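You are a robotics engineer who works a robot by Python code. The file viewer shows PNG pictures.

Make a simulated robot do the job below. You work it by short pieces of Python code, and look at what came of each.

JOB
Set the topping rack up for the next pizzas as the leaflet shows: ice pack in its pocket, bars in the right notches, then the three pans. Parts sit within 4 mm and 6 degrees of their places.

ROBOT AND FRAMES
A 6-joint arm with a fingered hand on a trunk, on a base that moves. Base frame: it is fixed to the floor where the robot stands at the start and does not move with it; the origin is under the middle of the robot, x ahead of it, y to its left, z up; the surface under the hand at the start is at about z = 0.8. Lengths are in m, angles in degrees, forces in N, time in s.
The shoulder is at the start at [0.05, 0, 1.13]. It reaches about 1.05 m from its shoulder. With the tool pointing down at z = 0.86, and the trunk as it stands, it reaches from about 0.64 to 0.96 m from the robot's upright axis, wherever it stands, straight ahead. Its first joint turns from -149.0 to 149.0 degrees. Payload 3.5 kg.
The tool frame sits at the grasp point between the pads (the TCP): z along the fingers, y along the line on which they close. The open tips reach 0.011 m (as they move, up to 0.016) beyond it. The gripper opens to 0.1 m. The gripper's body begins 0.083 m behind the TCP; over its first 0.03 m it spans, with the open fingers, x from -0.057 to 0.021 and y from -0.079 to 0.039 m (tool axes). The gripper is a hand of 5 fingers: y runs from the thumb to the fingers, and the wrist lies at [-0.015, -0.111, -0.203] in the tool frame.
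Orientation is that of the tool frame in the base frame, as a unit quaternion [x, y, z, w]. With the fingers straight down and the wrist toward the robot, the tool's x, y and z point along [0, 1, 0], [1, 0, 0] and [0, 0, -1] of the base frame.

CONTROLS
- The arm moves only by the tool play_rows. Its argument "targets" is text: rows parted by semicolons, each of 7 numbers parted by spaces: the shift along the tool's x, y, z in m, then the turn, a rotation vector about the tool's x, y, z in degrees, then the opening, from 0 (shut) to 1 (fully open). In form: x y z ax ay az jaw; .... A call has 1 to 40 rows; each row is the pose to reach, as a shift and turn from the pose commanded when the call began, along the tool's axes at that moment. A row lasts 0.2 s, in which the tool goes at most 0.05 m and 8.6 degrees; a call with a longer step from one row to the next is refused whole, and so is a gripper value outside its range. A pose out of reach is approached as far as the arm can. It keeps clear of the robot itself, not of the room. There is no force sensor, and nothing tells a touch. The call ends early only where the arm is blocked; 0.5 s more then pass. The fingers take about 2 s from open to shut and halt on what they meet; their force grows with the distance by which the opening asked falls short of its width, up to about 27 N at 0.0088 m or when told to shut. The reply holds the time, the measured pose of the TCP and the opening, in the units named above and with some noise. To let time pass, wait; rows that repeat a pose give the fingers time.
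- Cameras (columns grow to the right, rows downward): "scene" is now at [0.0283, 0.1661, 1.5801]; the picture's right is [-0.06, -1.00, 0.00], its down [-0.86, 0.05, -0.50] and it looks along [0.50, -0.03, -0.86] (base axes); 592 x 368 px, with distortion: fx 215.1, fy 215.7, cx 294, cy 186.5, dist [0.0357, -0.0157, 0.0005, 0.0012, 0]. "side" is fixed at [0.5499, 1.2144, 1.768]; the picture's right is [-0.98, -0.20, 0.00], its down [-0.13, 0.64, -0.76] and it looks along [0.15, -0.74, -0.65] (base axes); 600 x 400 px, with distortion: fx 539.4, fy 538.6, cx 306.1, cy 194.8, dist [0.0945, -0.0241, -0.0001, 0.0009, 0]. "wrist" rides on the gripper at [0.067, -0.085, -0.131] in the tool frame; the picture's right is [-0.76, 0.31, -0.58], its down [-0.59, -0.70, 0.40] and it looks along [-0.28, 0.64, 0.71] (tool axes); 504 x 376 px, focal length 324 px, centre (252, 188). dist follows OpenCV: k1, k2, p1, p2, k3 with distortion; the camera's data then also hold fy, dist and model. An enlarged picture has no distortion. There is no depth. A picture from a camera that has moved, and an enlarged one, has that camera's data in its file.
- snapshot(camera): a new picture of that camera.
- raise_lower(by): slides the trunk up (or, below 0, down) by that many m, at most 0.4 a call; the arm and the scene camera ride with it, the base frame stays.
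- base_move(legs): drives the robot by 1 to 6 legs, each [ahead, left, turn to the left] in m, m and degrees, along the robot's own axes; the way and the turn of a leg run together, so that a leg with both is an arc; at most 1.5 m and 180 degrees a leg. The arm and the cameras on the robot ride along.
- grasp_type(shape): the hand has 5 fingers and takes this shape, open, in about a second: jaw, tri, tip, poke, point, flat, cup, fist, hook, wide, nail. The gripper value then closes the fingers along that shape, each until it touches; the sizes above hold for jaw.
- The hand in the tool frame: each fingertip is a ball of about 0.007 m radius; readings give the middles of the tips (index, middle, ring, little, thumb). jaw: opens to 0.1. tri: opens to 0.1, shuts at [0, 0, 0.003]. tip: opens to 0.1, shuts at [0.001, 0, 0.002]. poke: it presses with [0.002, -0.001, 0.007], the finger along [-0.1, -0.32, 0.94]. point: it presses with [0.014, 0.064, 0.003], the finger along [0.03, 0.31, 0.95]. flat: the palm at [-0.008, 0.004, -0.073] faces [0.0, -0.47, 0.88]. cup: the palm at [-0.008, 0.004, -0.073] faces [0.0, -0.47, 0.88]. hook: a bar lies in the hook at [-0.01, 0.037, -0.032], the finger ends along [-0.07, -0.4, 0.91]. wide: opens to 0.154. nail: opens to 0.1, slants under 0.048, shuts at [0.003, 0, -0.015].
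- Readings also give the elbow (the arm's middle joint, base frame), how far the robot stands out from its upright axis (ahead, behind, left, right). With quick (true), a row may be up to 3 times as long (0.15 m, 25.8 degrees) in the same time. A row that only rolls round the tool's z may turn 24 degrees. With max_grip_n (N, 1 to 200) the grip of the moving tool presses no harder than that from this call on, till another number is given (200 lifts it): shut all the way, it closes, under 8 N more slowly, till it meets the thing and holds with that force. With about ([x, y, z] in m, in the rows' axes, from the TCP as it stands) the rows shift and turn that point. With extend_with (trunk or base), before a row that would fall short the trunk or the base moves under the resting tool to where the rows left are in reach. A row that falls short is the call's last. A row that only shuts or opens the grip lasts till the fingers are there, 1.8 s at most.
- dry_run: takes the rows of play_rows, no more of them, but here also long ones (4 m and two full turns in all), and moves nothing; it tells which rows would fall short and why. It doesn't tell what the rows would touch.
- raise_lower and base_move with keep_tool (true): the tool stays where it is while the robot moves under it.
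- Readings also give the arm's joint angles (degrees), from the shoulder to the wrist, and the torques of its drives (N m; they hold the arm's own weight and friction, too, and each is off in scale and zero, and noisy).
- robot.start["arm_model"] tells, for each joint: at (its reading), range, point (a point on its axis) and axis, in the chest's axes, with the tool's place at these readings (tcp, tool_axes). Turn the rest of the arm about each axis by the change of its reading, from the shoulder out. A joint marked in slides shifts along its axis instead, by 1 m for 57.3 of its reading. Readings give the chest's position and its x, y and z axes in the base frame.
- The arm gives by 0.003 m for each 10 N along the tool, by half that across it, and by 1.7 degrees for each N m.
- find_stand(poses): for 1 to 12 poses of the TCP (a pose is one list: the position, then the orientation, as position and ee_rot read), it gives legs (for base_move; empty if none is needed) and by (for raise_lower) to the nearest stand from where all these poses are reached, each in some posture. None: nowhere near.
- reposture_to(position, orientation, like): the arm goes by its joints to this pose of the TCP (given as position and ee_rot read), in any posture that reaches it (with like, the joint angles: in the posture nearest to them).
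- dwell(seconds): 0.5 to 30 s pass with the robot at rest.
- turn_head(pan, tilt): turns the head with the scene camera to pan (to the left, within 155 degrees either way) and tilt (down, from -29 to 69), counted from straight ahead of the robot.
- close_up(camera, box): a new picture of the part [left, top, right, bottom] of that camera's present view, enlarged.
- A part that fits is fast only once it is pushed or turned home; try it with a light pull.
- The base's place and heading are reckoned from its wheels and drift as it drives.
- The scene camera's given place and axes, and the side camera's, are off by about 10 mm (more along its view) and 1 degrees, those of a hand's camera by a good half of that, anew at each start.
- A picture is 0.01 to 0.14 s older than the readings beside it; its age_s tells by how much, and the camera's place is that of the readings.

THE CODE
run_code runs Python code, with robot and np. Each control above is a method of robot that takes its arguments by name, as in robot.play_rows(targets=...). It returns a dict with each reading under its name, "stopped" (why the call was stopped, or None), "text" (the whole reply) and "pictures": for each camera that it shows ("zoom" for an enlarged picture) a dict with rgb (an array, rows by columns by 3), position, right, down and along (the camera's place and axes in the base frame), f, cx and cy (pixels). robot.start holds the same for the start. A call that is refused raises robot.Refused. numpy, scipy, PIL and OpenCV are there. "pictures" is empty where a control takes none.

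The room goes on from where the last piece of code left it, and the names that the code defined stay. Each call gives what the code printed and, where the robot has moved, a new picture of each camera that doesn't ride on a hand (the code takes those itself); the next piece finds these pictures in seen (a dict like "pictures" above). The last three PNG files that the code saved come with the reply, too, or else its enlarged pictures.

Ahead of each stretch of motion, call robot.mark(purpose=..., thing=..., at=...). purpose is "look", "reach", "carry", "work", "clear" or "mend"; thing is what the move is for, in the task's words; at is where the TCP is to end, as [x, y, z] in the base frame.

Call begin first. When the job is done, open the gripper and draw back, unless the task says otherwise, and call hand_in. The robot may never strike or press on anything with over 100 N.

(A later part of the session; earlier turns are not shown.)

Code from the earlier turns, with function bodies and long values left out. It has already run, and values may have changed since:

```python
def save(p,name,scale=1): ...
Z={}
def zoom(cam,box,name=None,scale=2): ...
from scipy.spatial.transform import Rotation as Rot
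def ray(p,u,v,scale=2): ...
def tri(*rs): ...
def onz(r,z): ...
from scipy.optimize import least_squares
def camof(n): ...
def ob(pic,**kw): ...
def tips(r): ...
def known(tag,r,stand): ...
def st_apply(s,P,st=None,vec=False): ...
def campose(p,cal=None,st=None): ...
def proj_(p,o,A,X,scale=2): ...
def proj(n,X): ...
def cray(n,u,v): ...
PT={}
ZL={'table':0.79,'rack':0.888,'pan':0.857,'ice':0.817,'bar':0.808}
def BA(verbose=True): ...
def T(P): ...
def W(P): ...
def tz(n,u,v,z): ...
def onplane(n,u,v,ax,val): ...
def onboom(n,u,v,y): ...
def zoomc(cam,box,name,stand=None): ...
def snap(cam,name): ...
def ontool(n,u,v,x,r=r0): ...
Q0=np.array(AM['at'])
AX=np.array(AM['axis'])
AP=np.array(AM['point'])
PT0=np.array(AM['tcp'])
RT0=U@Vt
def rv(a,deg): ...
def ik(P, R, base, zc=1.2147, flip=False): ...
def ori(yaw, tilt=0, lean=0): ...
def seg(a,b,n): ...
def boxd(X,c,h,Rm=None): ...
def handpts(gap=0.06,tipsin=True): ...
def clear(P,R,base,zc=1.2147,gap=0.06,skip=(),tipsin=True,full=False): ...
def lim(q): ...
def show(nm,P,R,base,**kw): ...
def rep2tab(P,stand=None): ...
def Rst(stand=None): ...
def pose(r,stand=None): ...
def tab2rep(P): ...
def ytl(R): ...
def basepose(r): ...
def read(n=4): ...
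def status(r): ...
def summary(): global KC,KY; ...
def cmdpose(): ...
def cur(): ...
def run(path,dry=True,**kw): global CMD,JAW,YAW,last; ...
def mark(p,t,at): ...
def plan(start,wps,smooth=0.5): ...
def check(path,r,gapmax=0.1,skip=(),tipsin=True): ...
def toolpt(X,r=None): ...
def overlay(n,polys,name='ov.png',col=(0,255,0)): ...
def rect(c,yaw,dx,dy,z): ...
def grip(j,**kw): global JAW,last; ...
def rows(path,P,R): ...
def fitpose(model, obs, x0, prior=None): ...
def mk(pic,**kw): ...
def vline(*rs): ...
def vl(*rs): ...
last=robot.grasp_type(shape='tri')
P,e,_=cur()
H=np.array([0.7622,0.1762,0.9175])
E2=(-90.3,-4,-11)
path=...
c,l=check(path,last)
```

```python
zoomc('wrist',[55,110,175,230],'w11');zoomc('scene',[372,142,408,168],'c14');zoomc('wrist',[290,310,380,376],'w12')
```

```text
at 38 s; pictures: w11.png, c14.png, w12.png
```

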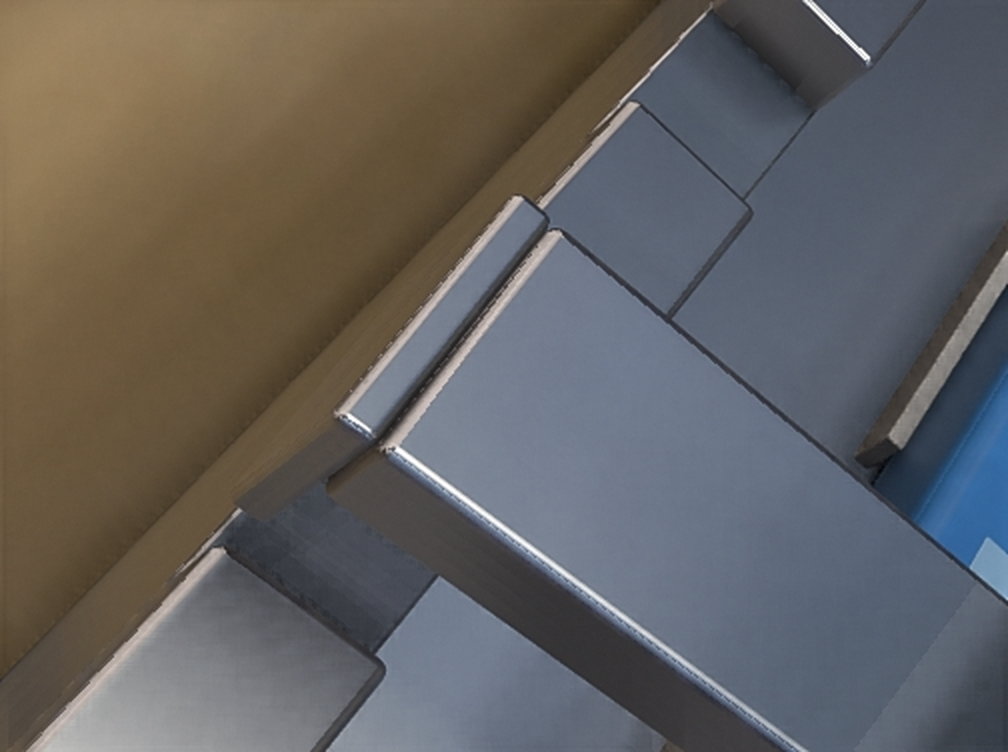

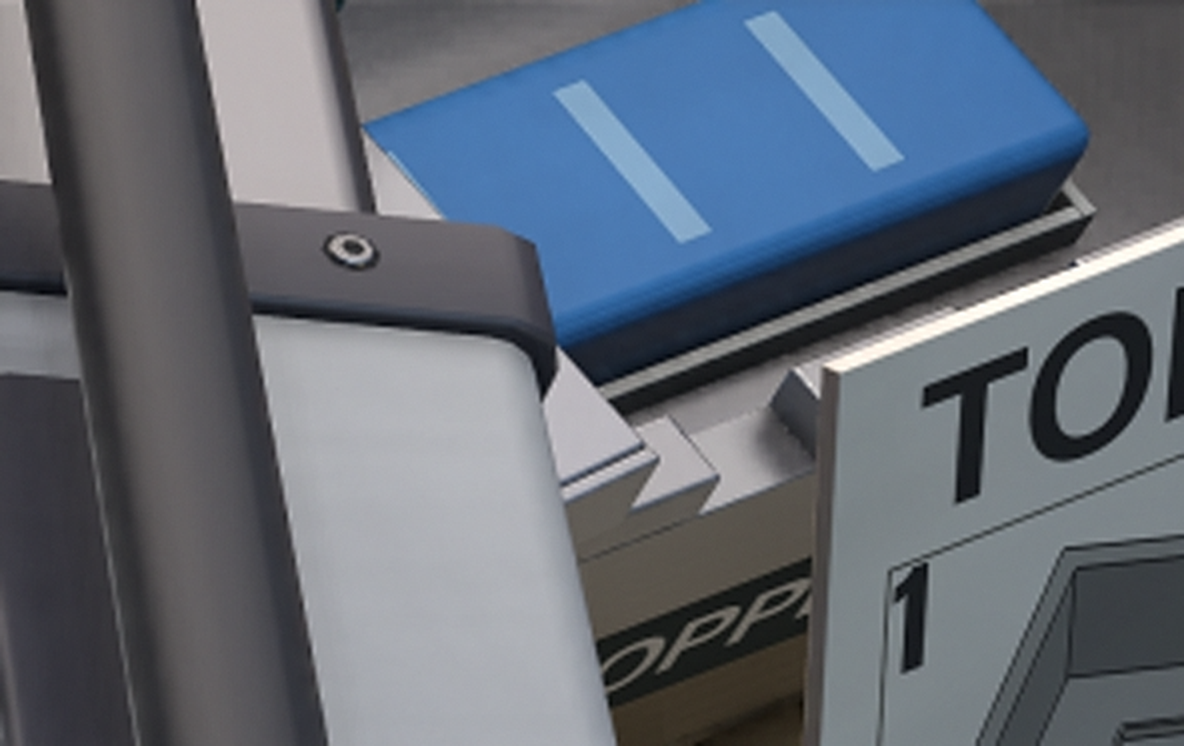

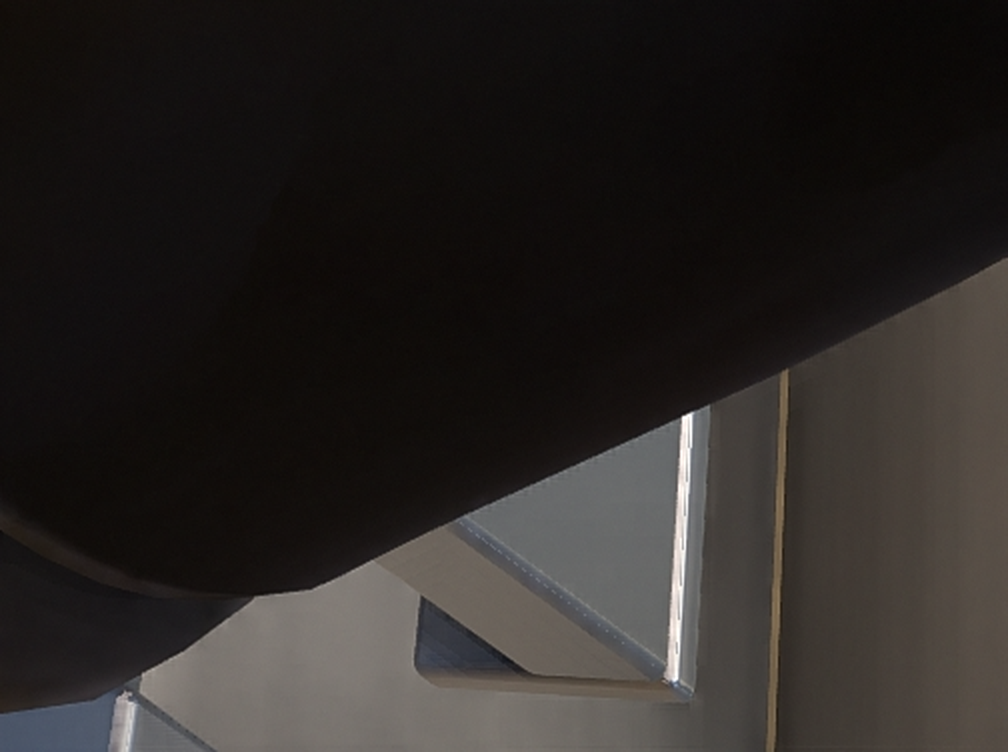

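```python
ob('w11',n1L=(217,546,8),n2L=(633,99,8))
ob('w10',kFR=(501,5,3),pFL=(133,690,3),flNR=(560,316,4))
ob('c14',m2Lo=(720,476,4))
s,idx,off=BA();summary();status(last)
BAR={f+l+b:np.array([0.095*(1 if f=='F' else -1),0.01*(1 if l=='L' else -1),-0.016 if b else 0]) for f in'FN' for l in'LR' for b in('','b')}
def fitpose(model,obs,x0,prior=None):
    def res(x):
        Rm=Rot.from_euler('ZYX',x[3:],degrees=True);o=[]
        for n,k,u,v in obs:
            p=Z[n+'.png'];X=W(x[:3]+Rm.apply(model[k]));sg=max(1.5,0.0005*2*p['f']/np.linalg.norm(X-p['position']))
            o+=list((proj(n,X)[0]-[u,v])/sg)
        if prior is not None: o+=list((x-x0)/prior)
        return np.array(o)
    x0=np.array(x0,float);s=least_squares(res,x0,x_scale=[.001]*3+[.5]*3)
    print('pose',s.x,'sd',np.sqrt(np.diag(np.linalg.inv(s.jac.T@s.jac))),'res',s.fun.round(1));return s.x
o=mk('w11',FR=(517,194),FL=(334,414),FLb=(233,503))+mk('w12',NL=(693,695),NLb=(432,686))+mk('c14',NR=(659,456),NRb=(622,523))+mk('s17',FL=(252,449))
xb=fitpose(BAR,o,[0.75,0.179,0.92,0,0,0])
for n,k,uv in[('w11','n1L',(217,546)),('w11','n2L',(633,99)),('c14','m2Lo',(720,476))]: print(k,tz(n,*uv,ZL['rack']),T(PT[k]))
```

```text
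resid h2.png f0t [ 3.1 -9.4]
  resid s9.png f1i [-7.   9.9]
  resid c8.png T3 [-4.9  1. ]
  resid w3.png b1NLb [-6.7 -2.2]
  resid c10.png b2FR [-3.9 -0.1]
  resid w8.png b1NL [ 2.7 -7.8]
  resid w8.png f3i [ 2.9 -6.6]
cost 96.29922048541621 366
scene [ 0.4097 -0.7138 -6.3839] [-0.2151 -0.5836 -0.4801]
side [-2.0448 -1.1549 -5.6732] [ 0.0532  0.0136 -0.0103]
wrist [ 7.1247 -5.1462  2.3042] [ 0.0161 -0.1551 -0.1635]
{0: (array([0., 0.]), np.float64(0.0)), 1: (array([ 2.1058, -3.1523]), np.float64(-0.016754437143530834))} {'table': np.float64(0.8010690989432855), 'rack': np.float64(0.895269168097603), 'pan': np.float64(0.8651904554514723), 'ice': np.float64(0.8285437177521194), 'bar': np.float64(0.8172791832241814), 'rail': np.float64(0.813454902208585)}
rack centre [0.7501 0.0986 0.8953] yaw -0.03753101508682435 L 0.3835210373537712 W 0.18180944126322512
notches [np.float64(0.17956875362153088), np.float64(0.12548469701431014), np.float64(0.07164452691496859), np.float64(0.017619163155035932)]
pocket [array([0.7813, 0.2229, 0.8134]), array([0.7183, 0.2226, 0.8135]), array([ 0.7815, -0.026 ,  0.8135]), array([ 0.7182, -0.0265,  0.8134])]
ice [0.9337 0.1868 0.8286] yaw 3.85 3.75 dY 0.1666 dX 0.0367
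b1 [1.0112 0.1159 0.8173] yaw 1.56 0.49 dY 0.19 dX 0.0201
b2 [ 0.7518 -0.2033  0.8173] yaw -3.29 -1.77 dY 0.0201 dX 0.1901
o [ 0.9288 -0.3285  0.8652] yaw -0.45 -0.38 dY 0.1054 dX 0.1749
c [ 0.9579 -0.1316  0.8651] yaw 1.46 1.22 dY 0.175 dX 0.1059
r [ 0.5509 -0.3418  0.8652] yaw -2.1 -2.06 dY 0.1745 dX 0.16
t 37.9 stopped None TCP [0.7618 0.1763 0.918 ] ytl [-90.54  -3.75 -10.84] gap 0.0142 q [9.7, 80.5, 0.0, 8.0, -42.3, -71.0, 66.7] tq [0.99, 19.17, 2.27, -3.58, -0.88, -0.03, -0.03] base [  0.2113   0.6314 -20.9435] 1.2138
pose [ 0.7483  0.1777  0.919   2.6847  0.1241 -1.9496] sd [0.0002 0.0005 0.0007 0.2898 0.42   1.0103] res [-0.7  0.8 -0.3 -0.1 -0.3 -1.2 -0.5  0.2  1.2 -0.6 -0.1  0.9 -0.3 -0.4  1.1 -0.6]
n1L [0.8408 0.1913 0.8953] [0.8411 0.1911 0.8952]
n2L [0.8408 0.1373 0.8953] [0.8411 0.1372 0.8953]
m2Lo [0.6589 0.1368 0.8953] [0.6592 0.1369 0.8952]
at 38 s; pictures: none, as the robot has not moved
```

```python
def corr(x,tgt,yaw,dz):
    # move so that the held part's centre x[:2] comes to tgt with its yaw corrected
    P,e,_=cur();Pm,_=pose(last);dy=yaw-x[3];v=Pm-x[:3]
    d=np.array([tgt[0]-x[0],tgt[1]-x[1],dz])+rv([0,0,1],dy)@v-v
    return P+d,e+[dy,0,0]
G,E=corr(xb,(0.7501,0.1796),-0.04,-0.006)
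mark('carry','bar',G+[0,0,-0.018])
run(plan(cur(),[(G,E,0,0.025,10)],0.3),dry=False)
zoomc('wrist',[55,110,175,230],'w13');zoomc('scene',[372,142,408,168],'c15');zoomc('wrist',[290,310,380,376],'w14')
```

```text
t 38.8 stopped None TCP [0.763  0.1769 0.9117] ytl [-92.79  -3.98 -10.65] gap 0.0138 q [9.4, 80.0, 0.0, 8.4, -42.7, -72.3, 69.1] tq [1.14, 18.69, 2.31, -4.0, -0.86, 0.05, 0.01] base [  0.2112   0.6314 -20.9435] 1.2138
error [-1.3371 -0.8114  0.2   ]
at 39 s; pictures: scene, side, w13.png, c15.png, w14.png
```

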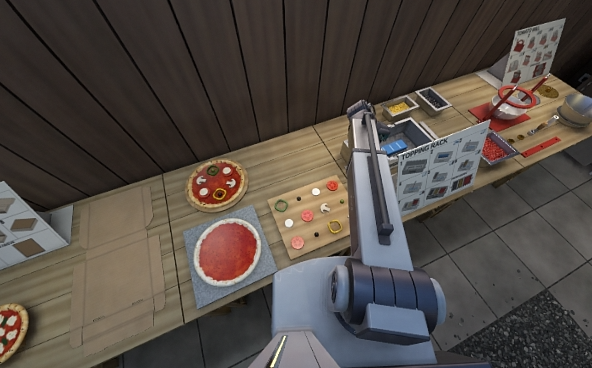

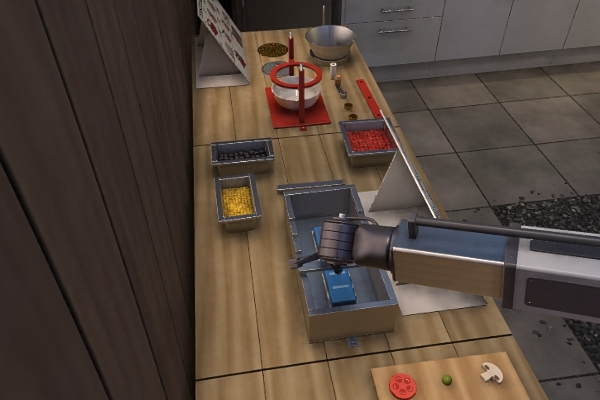

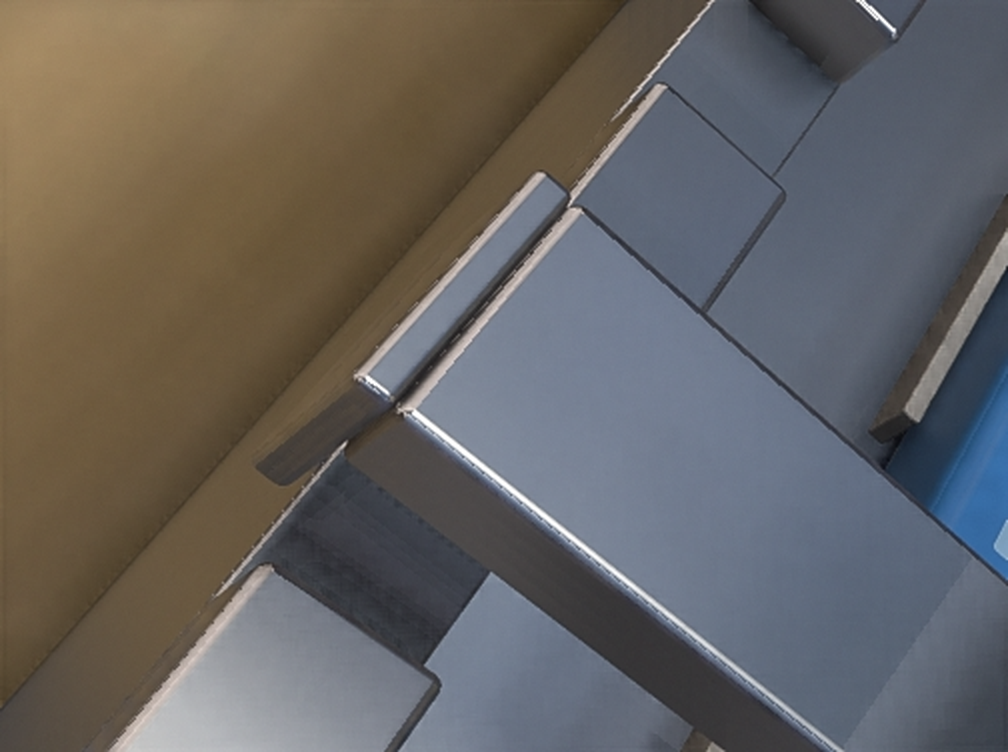

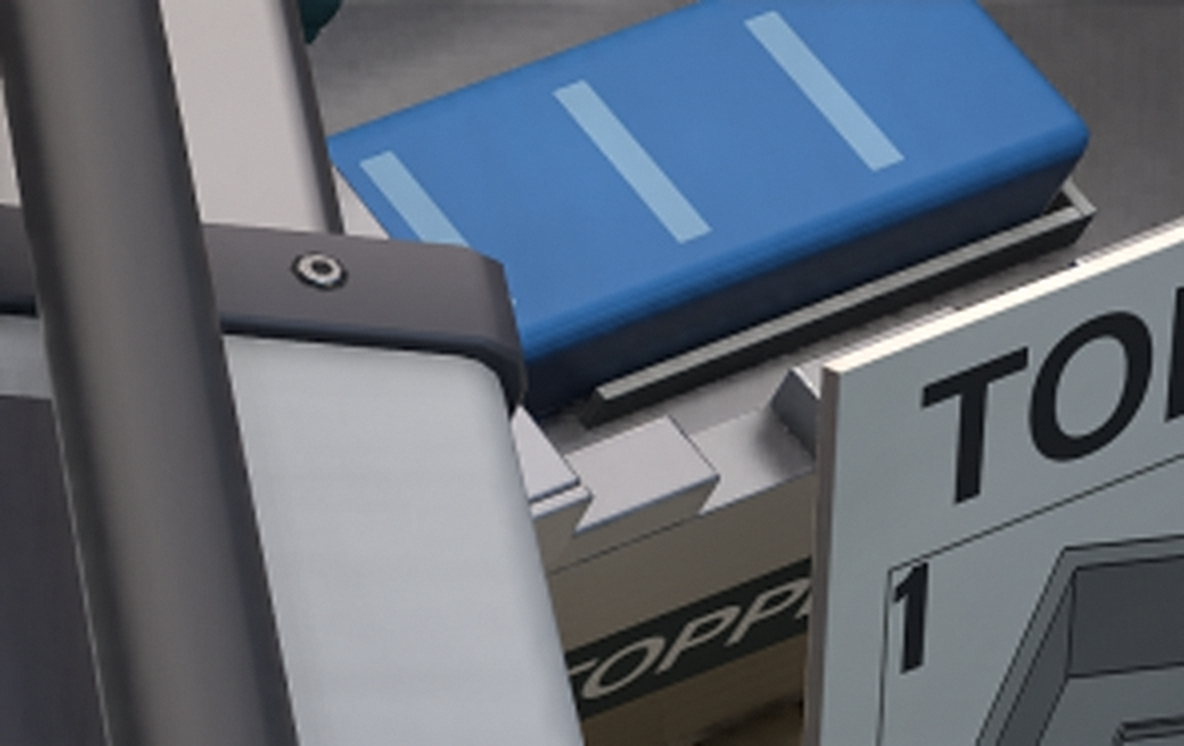

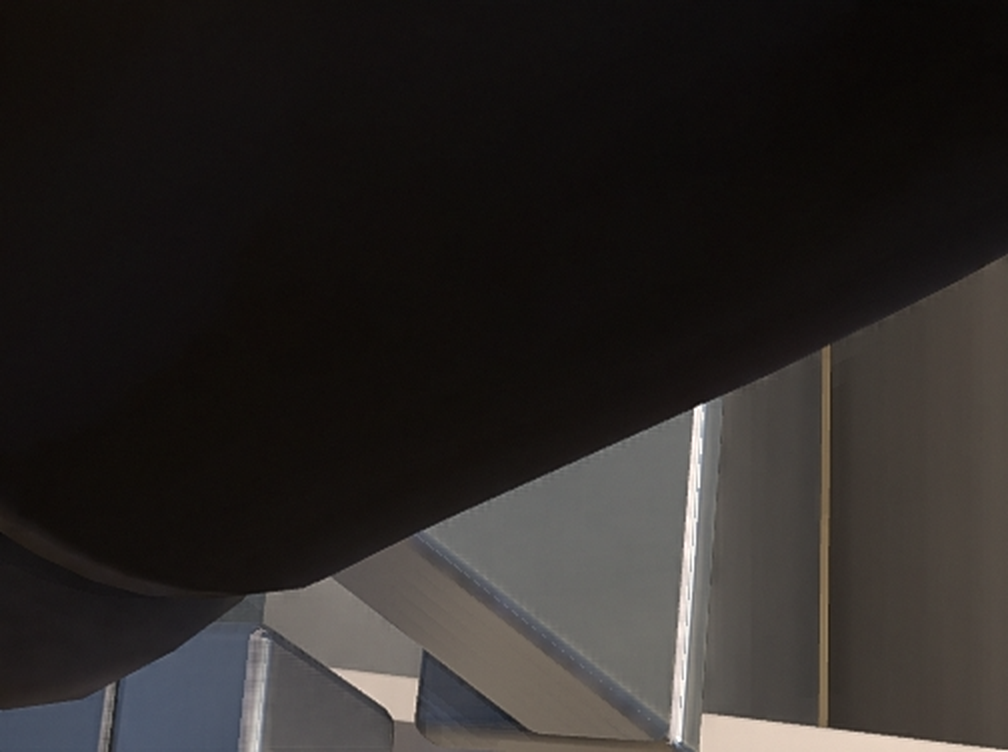

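```python
o=mk('w13',FR=(540,170),FL=(355,377),FLb=(255,467))+mk('w14',NL=(697,756))+mk('c15',NR=(593,494),NRb=(557,560))
xb=fitpose(BAR,o,[0.75,0.179,0.913,0,0,0])
for n,k,uv in[('w13','n1L',(263,564)),('w13','n2L',(661,82))]: print(k,tz(n,*uv,ZL['rack']),T(PT[k]))
print(last['fingertips'])
```

```text
pose [ 0.7503  0.1798  0.9126 -1.182   0.1002 -2.8888] sd [0.0002 0.0007 0.001  0.432  0.6451 1.148 ] res [ 0.1  0.8  0.   0.4  0.3 -0.8  0.4 -0.6 -0.6  0.6 -0.3 -0.7]
n1L [0.8412 0.1922 0.8953] [0.8411 0.1911 0.8952]
n2L [0.8412 0.1382 0.8953] [0.8411 0.1372 0.8953]
[[0.0083, 0.0114, 0.003], [-0.01, 0.013, 0.0039], [-0.0234, -0.0197, -0.055], [-0.0322, -0.017, -0.0634], [-0.0008, -0.0181, 0.0035]]
at 39 s; pictures: none, as the robot has not moved
```

```python
G,E=corr(xb,(0.7501,0.1801),0.1,-0.003)
G2=G+[0,0,-0.0148]
mark('carry','bar',G2)
run(plan(cur(),[(G,E,0,0.02,8),(G2,E,0,0.025)],0.3),dry=False);print(last['fingertips'])
zoomc('wrist',[55,110,175,230],'w15');zoomc('scene',[372,142,408,168],'c16');zoomc('side',[285,240,395,300],'s18')
```

```text
t 40.4 stopped None TCP [0.7634 0.1779 0.891 ] ytl [-91.94  -3.75 -10.89] gap 0.0116 q [9.4, 78.4, 0.0, 8.5, -43.0, -70.7, 69.6] tq [0.74, 18.56, 2.37, -5.85, -0.74, -0.1, 0.02] base [  0.2113   0.6314 -20.9435] 1.2138
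error [-0.7528 -0.3498 -2.7   ]
[[0.0074, 0.0108, 0.0027], [-0.0102, 0.0115, 0.0026], [-0.0234, -0.0197, -0.055], [-0.0322, -0.017, -0.0634], [-0.0008, -0.0181, 0.0035]]
at 40 s; pictures: scene, side, w15.png, c16.png, s18.png
```

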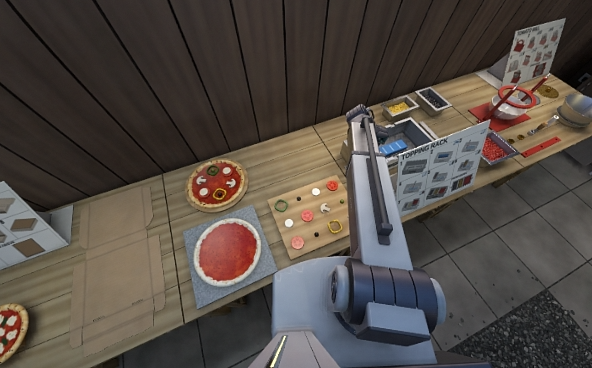

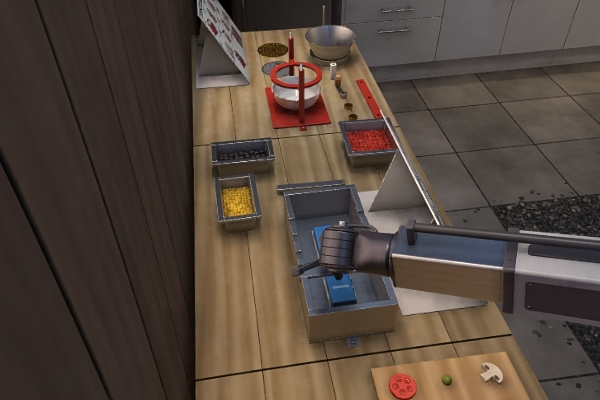

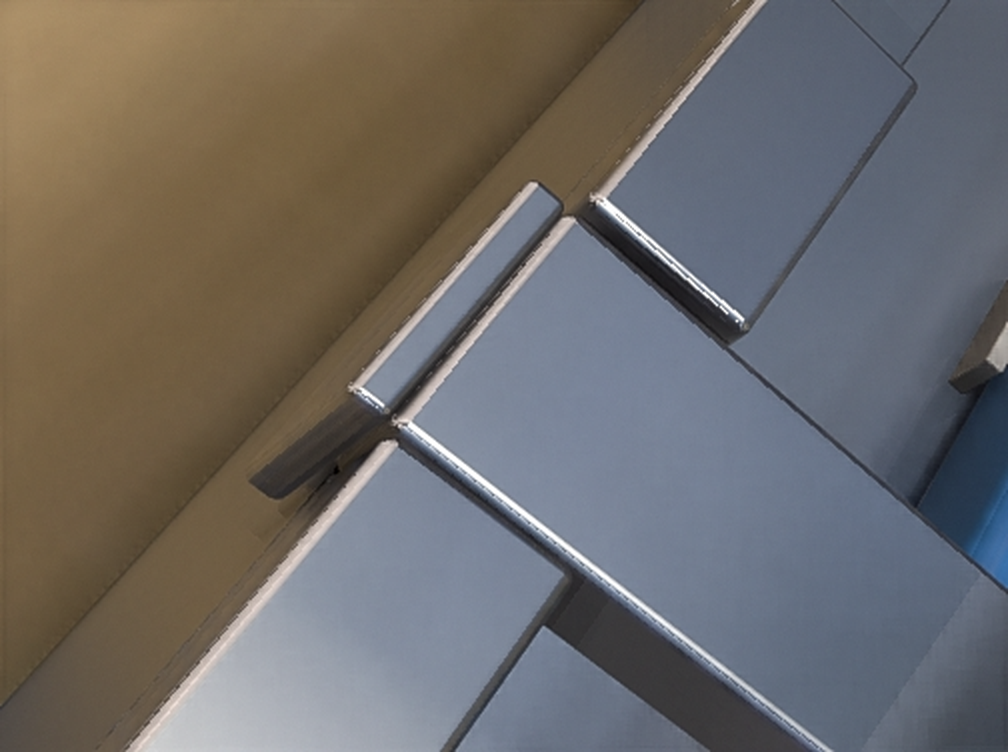

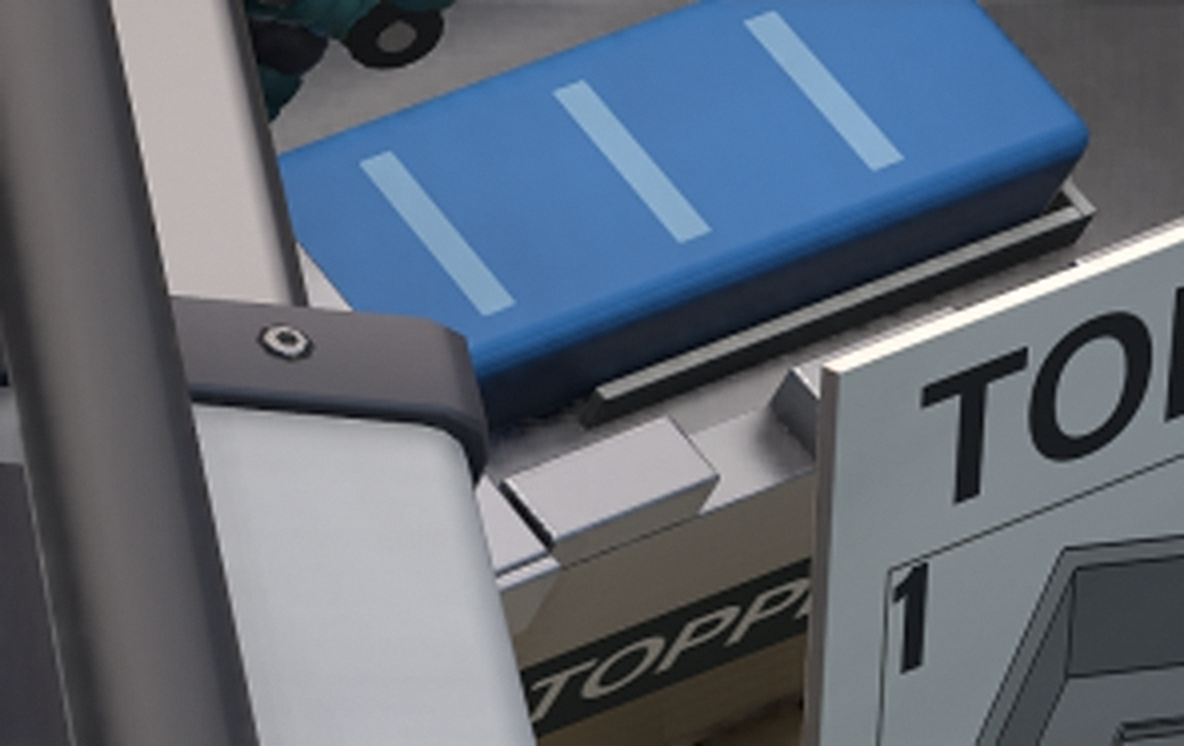

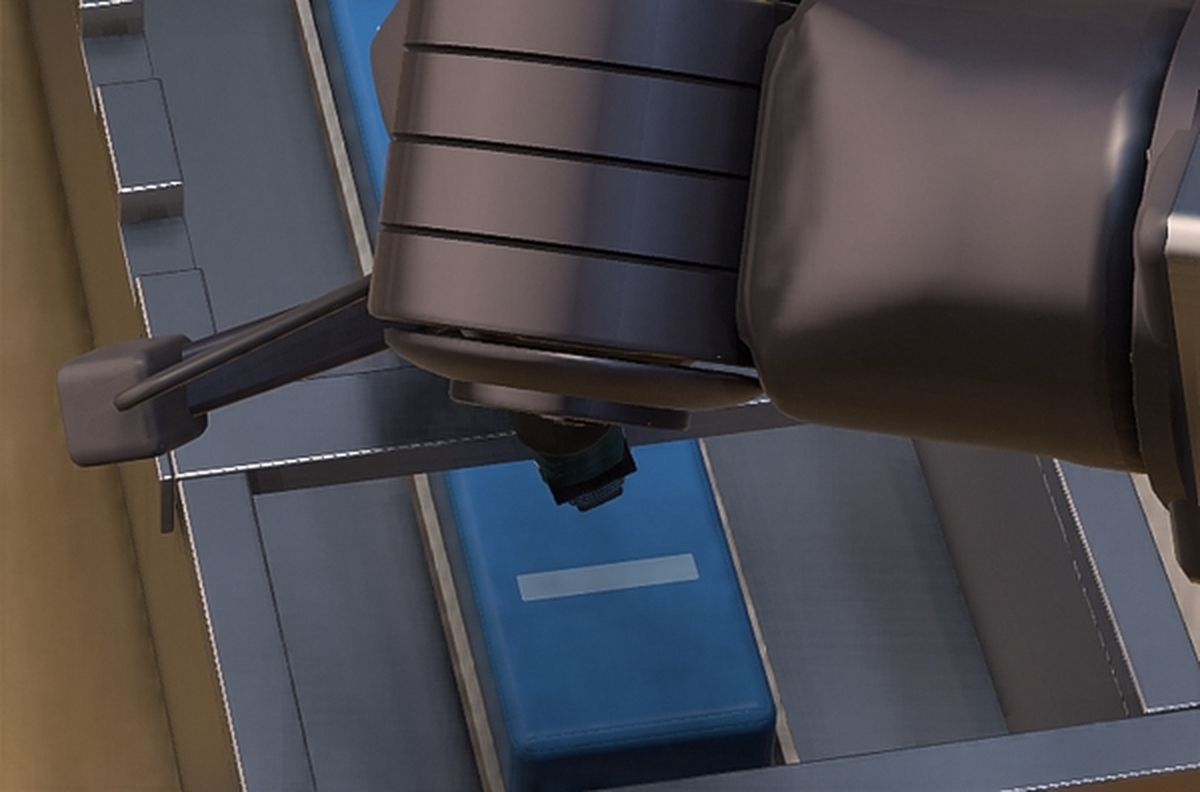

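```python
poses={'b2pick':([0.7518,-0.2033,0.816],(88.2,0,0),.03),'b2place':([0.75,0.0716,0.893],(90,0,0),.03),
'olpick':([0.9288-0.005,-0.3285,0.863],(89.6,0,0),.12),'olplace':([0.745,0.2336,0.902],(90,0,0),.106),
'cornpick':([0.9579,-0.1316+.005,0.863],(1.4,0,0),.12),'cornplace':([0.745,0.1255,0.902],(90,0,0),.106)}
for ln in(0,8,-8):
    poses['redpick%d'%ln]=([0.551,-0.347,0.856],(178,0,ln),.1);poses['redhi%d'%ln]=([0.60,-0.33,0.97],(165,0,ln),.1);poses['redplace%d'%ln]=([0.745,-0.0094,0.893],(90,0,ln),.1)
for base in[(0.12,-0.33,0),(0.12,-0.38,0),(0.12,-0.42,5)]:
    print(base)
    for k,(p,e,g) in poses.items(): show('  '+k,p,ori(*e),base,zc=1.2138,gap=g,tipsin=False)
```

```text
(0.12, -0.33, 0)
  b2pick [ -1.5  71.8   0.    8.3  38.8 -73.6 -98.7] lim 33.8 [('hand-rackR', 70), ('hand-rackF', 77), ('hand-rackN', 96)]
  b2place [-26.1  79.9   0.   11.   36.1 -66.3 -74.9] lim 40.0 [('boom-leaf', 22), ('hand-gus', 56), ('hand-leaf', 67)]
  olpick [   8.1   79.2    0.    17.7   36.7  -85.9 -102.7] lim 6.4 [('boom-post', 88), ('hand-mill', 92), ('hand-wall', 100)]
  olplace [-37.5  81.6   0.   15.5  32.9 -61.4 -63.4] lim 17.4 [('boom-leaf', 27), ('hand-gus', 56), ('hand-leaf', 59)]
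  cornpick [-15.4  78.1   0.   13.6 -12.4 -42.5  20.5] lim 27.1 [('boom-leaf', 19), ('hand-rackR', 62), ('hand-rackF', 63)]
  cornplace [-30.3  80.9   0.   12.1  35.  -64.8 -70.4] lim 34.5 [('boom-leaf', 27), ('hand-gus', 56), ('hand-leaf', 59)]
  redpick0 [   0.7   72.5    0.     2.1    0.8 -109.5 -178.6] lim -6.6 [('hand-mill', 91), ('hand-post', 96), ('hand-leaf', 121)]
  redhi0 [   1.5   85.6    0.     3.6    9.5 -121.5 -164.1] lim -6.5 [('hand-leaf', 101), ('hand-post', 117), ('boom-leaf', 157)]
  redplace0 [-19.6  79.3   0.    9.   37.2 -69.7 -80.7] lim 41.3 [('boom-leaf', 22), ('hand-rackR', 36), ('hand-gus', 54)]
  redpick8 [  -2.6   72.1    0.     2.2   -3.8 -109.6 -172.8] lim -0.8 [('hand-leaf', 106), ('boom-leaf', 110), ('hand-post', 113)]
  redhi8 [  -1.4   85.3    0.     4.     4.3 -122.8 -159.9] lim -7.8 [('hand-leaf', 91), ('hand-post', 136), ('boom-leaf', 140)]
  redplace8 [-18.8  79.4   0.   10.5  38.5 -76.5 -76.9] lim 38.5 [('boom-leaf', 23), ('hand-rackR', 36), ('hand-rackF', 61)]
  redpick-8 [   4.    72.5    0.     2.1    5.5 -109.8  175.5] lim -3.5 [('hand-mill', 69), ('hand-post', 80), ('hand-leaf', 134)]
  redhi-8 [   4.5   85.6    0.     3.2   14.8 -120.6 -168.6] lim -5.6 [('hand-post', 98), ('hand-leaf', 113), ('hand-mill', 145)]
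  redplace-8 [-20.5  78.8   0.    7.5  36.3 -62.5 -84.7] lim 37.3 [('boom-leaf', 17), ('hand-gus', 32), ('hand-rackR', 36)]
(0.12, -0.38, 0)
  b2pick [ -6.3  71.9   0.    8.4  39.1 -70.8 -94.9] lim 33.9 [('hand-rackR', 70), ('hand-rackF', 77), ('hand-rackN', 96)]
  b2place [-29.8  80.2   0.   12.3  35.3 -64.5 -71.3] lim 33.4 [('boom-leaf', 21), ('hand-gus', 56), ('hand-leaf', 67)]
  olpick [  4.4  79.1   0.   17.4  37.2 -83.7 -99.8] lim 8.0 [('boom-post', 79), ('hand-mill', 92), ('hand-wall', 100)]
  olplace [-40.5  82.    0.   17.3  31.9 -60.1 -60.3] lim 8.4 [('boom-leaf', 26), ('hand-gus', 56), ('hand-leaf', 59)]
  cornpick [-19.2  78.3   0.   14.4 -15.5 -43.7  25.7] lim 22.9 [('boom-leaf', 32), ('hand-rackR', 62), ('hand-rackF', 63)]
  cornplace [-33.8  81.2   0.   13.6  34.1 -63.1 -67.1] lim 27.0 [('boom-leaf', 27), ('hand-gus', 56), ('hand-leaf', 59)]
  redpick0 [  -5.1   72.6    0.     2.2    4.5 -109.3 -172.8] lim -0.8 [('hand-mill', 91), ('hand-post', 96), ('hand-leaf', 121)]
  redhi0 [  -3.8   85.7    0.     3.6   13.  -120.5 -158.1] lim -5.5 [('hand-leaf', 101), ('hand-post', 117), ('hand-mill', 164)]
  redplace0 [-23.8  79.6   0.   10.   36.6 -67.5 -77. ] lim 41.6 [('boom-leaf', 21), ('hand-rackR', 36), ('hand-gus', 54)]
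  redpick8 [  -8.4   72.3    0.     2.5   -0.1 -110.  -167. ] lim 5.0 [('hand-leaf', 106), ('hand-post', 113), ('hand-mill', 113)]
  redhi8 [  -6.6   85.3    0.     4.2    8.  -122.2 -153.7] lim -7.2 [('hand-leaf', 91), ('hand-post', 136), ('boom-leaf', 149)]
  redplace8 [-22.8  79.7   0.   11.5  38.4 -74.3 -73.5] lim 37.5 [('boom-leaf', 22), ('hand-rackR', 36), ('hand-rackF', 61)]
  redpick-8 [  -1.9   72.5    0.     2.     9.2 -109.1 -178.7] lim -6.7 [('hand-mill', 69), ('hand-post', 80), ('hand-leaf', 134)]
  redhi-8 [  -0.9   85.6    0.     3.1   18.1 -119.  -162.7] lim -4.0 [('hand-post', 98), ('hand-leaf', 113), ('hand-mill', 145)]
  redplace-8 [-24.8  79.2   0.    8.6  35.1 -60.2 -80.5] lim 41.2 [('boom-leaf', 17), ('hand-gus', 32), ('hand-rackR', 36)]
(0.12, -0.42, 5)
  b2pick [ -4.7  72.    0.    8.7  39.2 -68.8 -92.2] lim 34.0 [('hand-rackR', 70), ('hand-rackF', 77), ('hand-rackN', 96)]
  b2place [-27.3  80.5   0.   13.4  34.7 -63.2 -68.9] lim 28.2 [('boom-leaf', 21), ('hand-gus', 56), ('hand-leaf', 67)]
  olpick [  6.8  79.1   0.   17.3  37.4 -82.1 -97.7] lim 8.5 [('boom-post', 72), ('hand-mill', 92), ('hand-wall', 100)]
  olplace [-37.4  82.2   0.   18.7  31.1 -59.3 -58.3] lim 1.7 [('boom-leaf', 26), ('hand-gus', 56), ('hand-leaf', 59)]
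  cornpick [-16.9  78.5   0.   15.1 -17.5 -44.6  29.2] lim 19.4 [('boom-leaf', 42), ('hand-rackR', 62), ('hand-rackF', 63)]
  cornplace [-31.1  81.5   0.   14.8  33.4 -62.  -64.8] lim 21.1 [('boom-leaf', 27), ('hand-gus', 56), ('hand-leaf', 59)]
  redpick0 [  -4.2   72.7    0.     2.4    7.1 -109.  -168.7] lim 3.3 [('hand-mill', 91), ('hand-post', 96), ('hand-leaf', 121)]
  redhi0 [  -2.5   85.7    0.     3.8   15.4 -119.6 -153.9] lim -4.6 [('hand-leaf', 101), ('hand-post', 117), ('hand-mill', 164)]
  redplace0 [-21.6  79.8   0.   10.9  36.1 -66.  -74.4] lim 40.6 [('boom-leaf', 21), ('hand-rackR', 36), ('hand-gus', 54)]
  redpick8 [  -7.3   72.5    0.     2.8    2.5 -110.1 -162.9] lim 4.9 [('hand-leaf', 106), ('hand-post', 113), ('hand-mill', 113)]
  redhi8 [  -5.2   85.4    0.     4.5   10.5 -121.7 -149.5] lim -6.7 [('hand-leaf', 91), ('hand-post', 136), ('boom-leaf', 155)]
  redplace8 [-20.6  79.9   0.   12.3  38.2 -72.8 -71.2] lim 33.3 [('boom-leaf', 24), ('hand-rackR', 36), ('hand-rackF', 61)]
  redpick-8 [  -1.    72.6    0.     2.1   11.8 -108.5 -174.6] lim -2.6 [('hand-mill', 69), ('hand-post', 80), ('hand-leaf', 134)]
  redhi-8 [   0.3   85.6    0.     3.2   20.4 -117.8 -158.6] lim -2.8 [('hand-post', 98), ('hand-leaf', 113), ('hand-mill', 145)]
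  redplace-8 [-22.8  79.5   0.    9.4  34.2 -58.8 -77.6] lim 41.5 [('boom-leaf', 17), ('hand-gus', 32), ('hand-rackR', 36)]
at 40 s; pictures: none, as the robot has not moved
```

```python
zoomc('side',[470,150,600,290],'s19');zoomc('scene',[420,200,592,368],'c17')
for uv in[(828,225),(1030,200),(925,390)]: print(uv,tz('a3',*uv,0))
```

```text
(828, 225) [-0.2654 -0.8692  0.    ]
(1030, 200) [-0.6293 -0.873   0.    ]
(925, 390) [-0.2533 -0.4982  0.    ]
at 40 s; pictures: s19.png, c17.png
```

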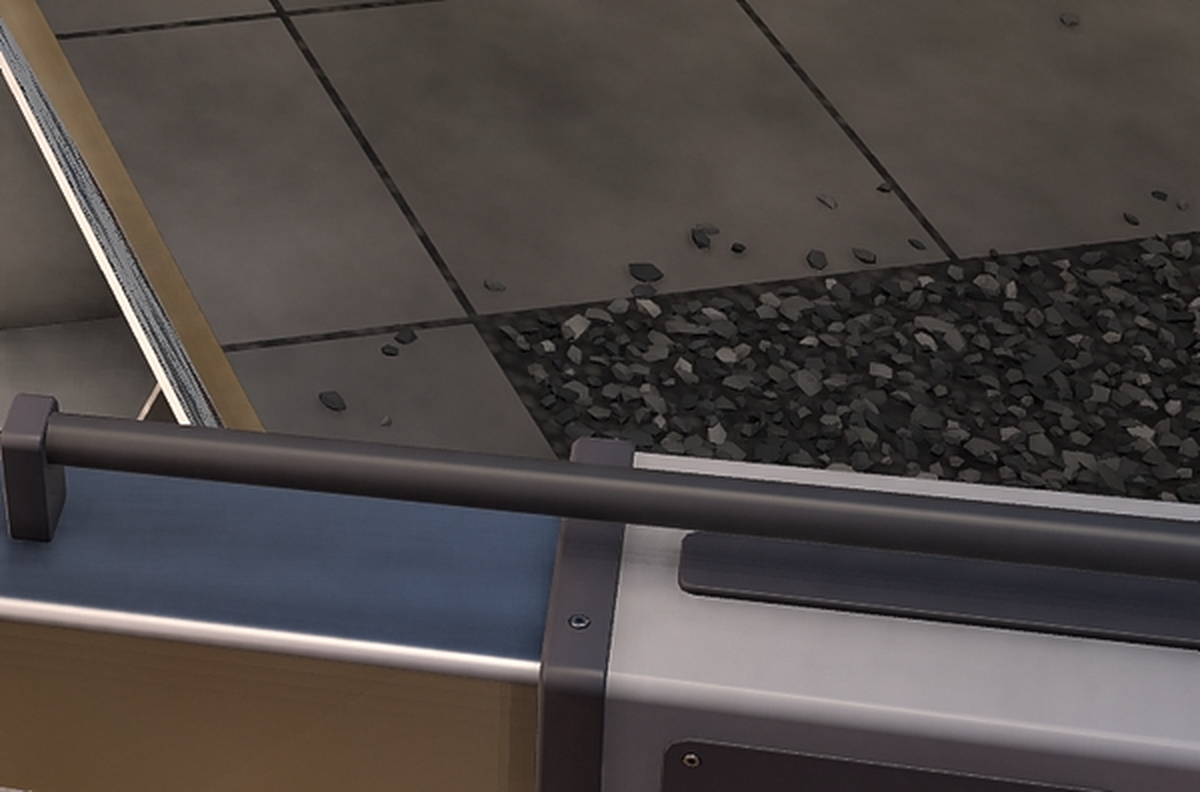

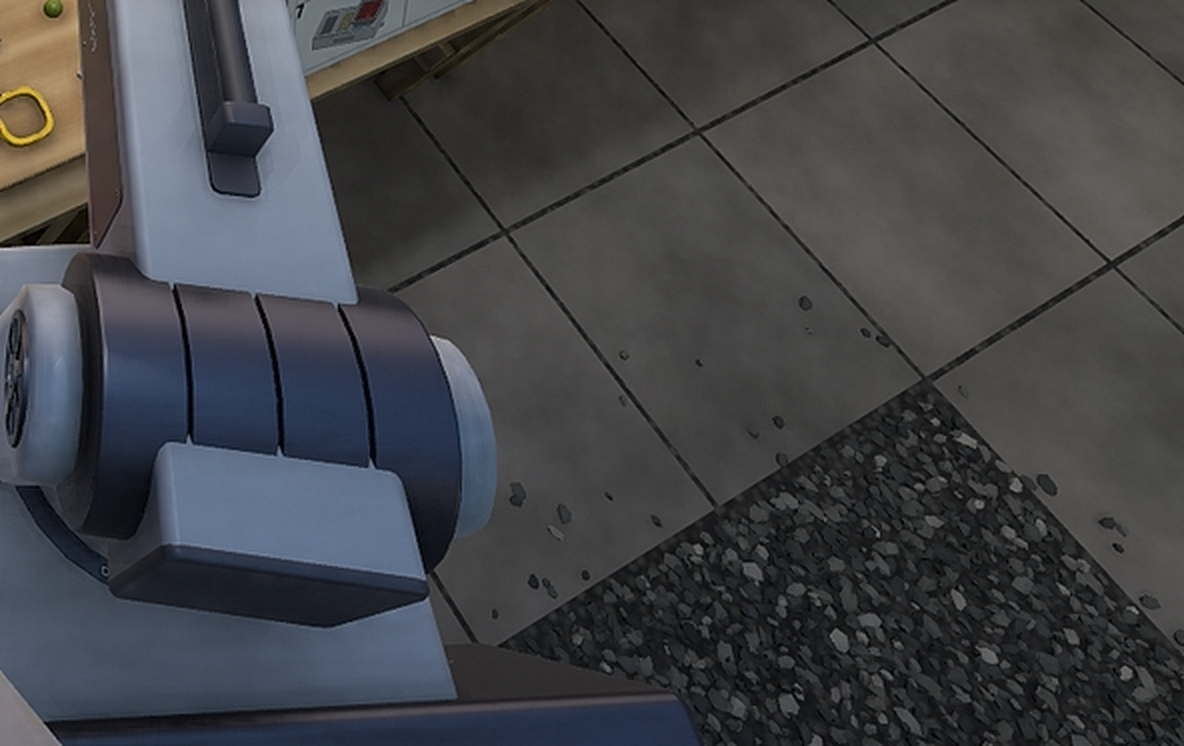

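```python
def leg(frm,to):
    th=np.radians(to[2]-frm[2]);ch=rv([0,0,1],-frm[2]-np.degrees(th)/2)@[to[0]-frm[0],to[1]-frm[1],0]
    k=1 if abs(th)<1e-6 else (th/2)/np.sin(th/2)
    return [round(float(ch[0]*k),4),round(float(ch[1]*k),4),round(float(np.degrees(th)),2)]
P,e,_=cur();b0,_z=basepose(last);SB=(0.112,-0.35,28)
rel=rv([0,0,1],-SB[2])@[0.752-SB[0],-0.203-SB[1],0];UP=np.array([b0[0],b0[1],1.115])+rv([0,0,1],b0[2])@rel;yw=88-(SB[2]-b0[2]);print(UP,yw)
path=plan((P,e,0.42),[(P+[0,0,0.05],e,0.45,0.14),((0.78,0.21,1.03),(-40,-2,-6),0.45,0.2,41),(UP,(yw,0,0),0.45,0.2,41)])
c,l=check(path,last);assert c>0.012 and l>1
mark('clear','bar',P+[0,0,0.05])
grip(0.42,max_grip_n=200)
run(path)
zoomc('side',[275,215,405,315],'s20')
```

```text
[0.7425 0.2454 1.115 ] 39.05654112022545
21 rows; lim (np.float64(16.2), 10, array([ 18.1,  92.9,   0. ,   3.2,   2.2, -53.8, -11.8])) [('hand-rackF', 50, 0), ('hand-rackN', 51, 0), ('hand-rackL', 51, 0), ('boom-leaf', 107, 0)]
t 42.2 stopped None TCP [0.7635 0.1782 0.8914] ytl [-91.94  -3.75 -10.89] gap 0.0418 q [9.4, 78.4, 0.0, 8.5, -43.0, -70.7, 69.6] tq [1.15, 18.39, 2.32, -4.85, -0.81, -0.03, 0.02] base [  0.2112   0.6315 -20.9435] 1.2138
[[0.0096, 0.0283, 0.0043], [-0.009, 0.0281, 0.0042], [-0.0232, -0.017, -0.0407], [-0.0334, -0.0162, -0.049], [-0.001, -0.0287, 0.0029]]
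DRY: would fall short: row 19, 20, 21 (row 19: the arm would meet the robot's body; short by 0.009 m and 7.0 degrees; no clear posture reaches the last pose from here; it does with the base -0.141 m ahead and -0.141 to the left; it does with the tool turned by [4.0, -14.0, 0.0] degrees about the base axes; with extend_with the robot looks for a place from which the rows are in reach)
fingertips at the last pose, as now bent (base frame): [[0.607, 0.529, 1.111], [0.623, 0.52, 1.111], [0.613, 0.474, 1.156], [0.622, 0.47, 1.164], [0.587, 0.475, 1.112]]
at 42 s; pictures: scene, side, s20.png
```

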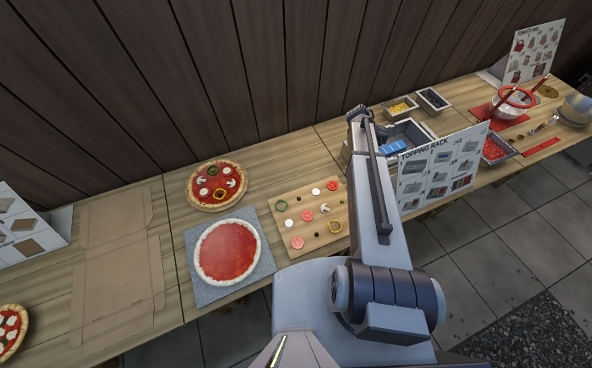

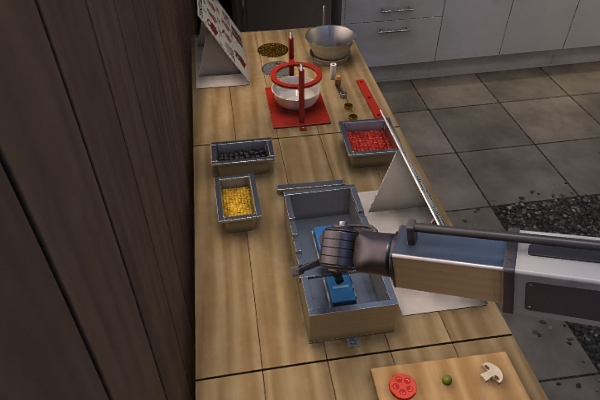

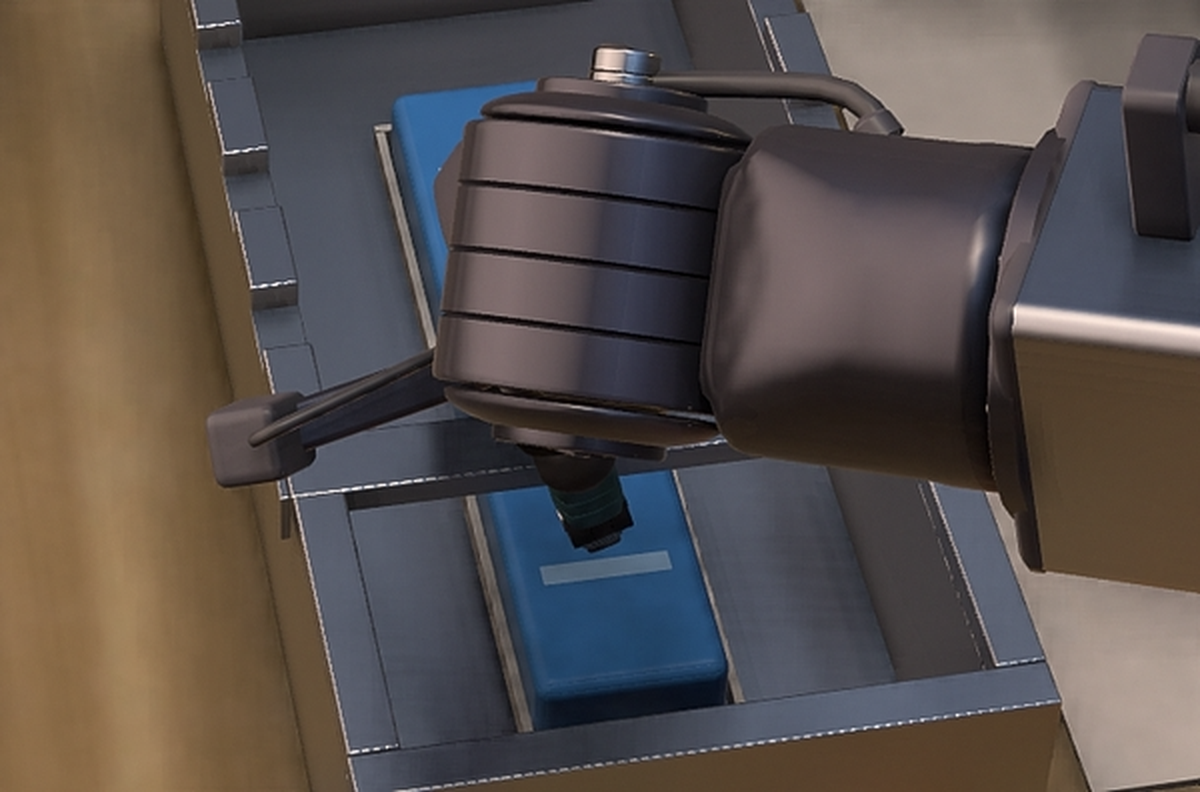

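```python
base,zc=basepose(last)
for i in(16,17,18,19,20): print(i+1,ik(path[i,:3],ori(*path[i,3:6]),base,zc)[0].round(1))
def drytest(wps):
    pth=np.array([[*p,*e,0.4] for p,e in wps]);return robot.dry_run(targets=rows(pth,*cmdpose()))['text'].split('\n')[0]
def fk(q):
    R=np.eye(3);t=np.zeros(3)
    for j in range(7):
        if j==2: continue
        if j==3: t=t+R@AX[3]*(q[3]-Q0[3])/57.3;continue
        Rj=rv(AX[j],q[j]-Q0[j]);t=t+R@(AP[j]-Rj@AP[j]);R=R@Rj
    return R@PT0+t,R@RT0
def drytq(q):
    p,r=fk(np.array(q,float));Rb=rv([0,0,1],base[2]);p=Rb@p+[base[0],base[1],zc];r=Rb@r
    return drytest([((0.78,0.21,1.03),(-40,0,0)),(p,ytl(r))])
for j7 in(-60,-75,-90,-105,-120,-140,-165):
    print(j7,[(j6,drytq([15,82,0,12,35,j6,j7])[:5]) for j6 in(-75,-80,-85,-90,-95,-100,-105,-110)])
```

```text
17 [ 26.3  98.    0.    5.6  33.4 -80.4 -65.9]
18 [ 26.7  98.6   0.    6.4  35.3 -86.1 -72.1]
19 [ 26.9  99.2   0.    7.1  36.5 -91.4 -77.4]
20 [ 26.9  99.6   0.    7.6  37.  -94.7 -80.5]
21 [ 26.9  99.7   0.    7.8  37.2 -95.9 -81.7]
-60 [(-75, 'every'), (-80, 'every'), (-85, 'every'), (-90, 'every'), (-95, 'would'), (-100, 'would'), (-105, 'would'), (-110, 'would')]
-75 [(-75, 'every'), (-80, 'every'), (-85, 'every'), (-90, 'would'), (-95, 'would'), (-100, 'would'), (-105, 'would'), (-110, 'would')]
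-90 [(-75, 'every'), (-80, 'every'), (-85, 'every'), (-90, 'every'), (-95, 'would'), (-100, 'would'), (-105, 'would'), (-110, 'would')]
-105 [(-75, 'every'), (-80, 'every'), (-85, 'every'), (-90, 'every'), (-95, 'every'), (-100, 'every'), (-105, 'would'), (-110, 'would')]
-120 [(-75, 'every'), (-80, 'every'), (-85, 'every'), (-90, 'every'), (-95, 'every'), (-100, 'every'), (-105, 'every'), (-110, 'every')]
-140 [(-75, 'every'), (-80, 'every'), (-85, 'every'), (-90, 'every'), (-95, 'every'), (-100, 'every'), (-105, 'every'), (-110, 'every')]
-165 [(-75, 'every'), (-80, 'every'), (-85, 'every'), (-90, 'every'), (-95, 'every'), (-100, 'every'), (-105, 'every'), (-110, 'every')]
at 42 s; pictures: scene, side
```

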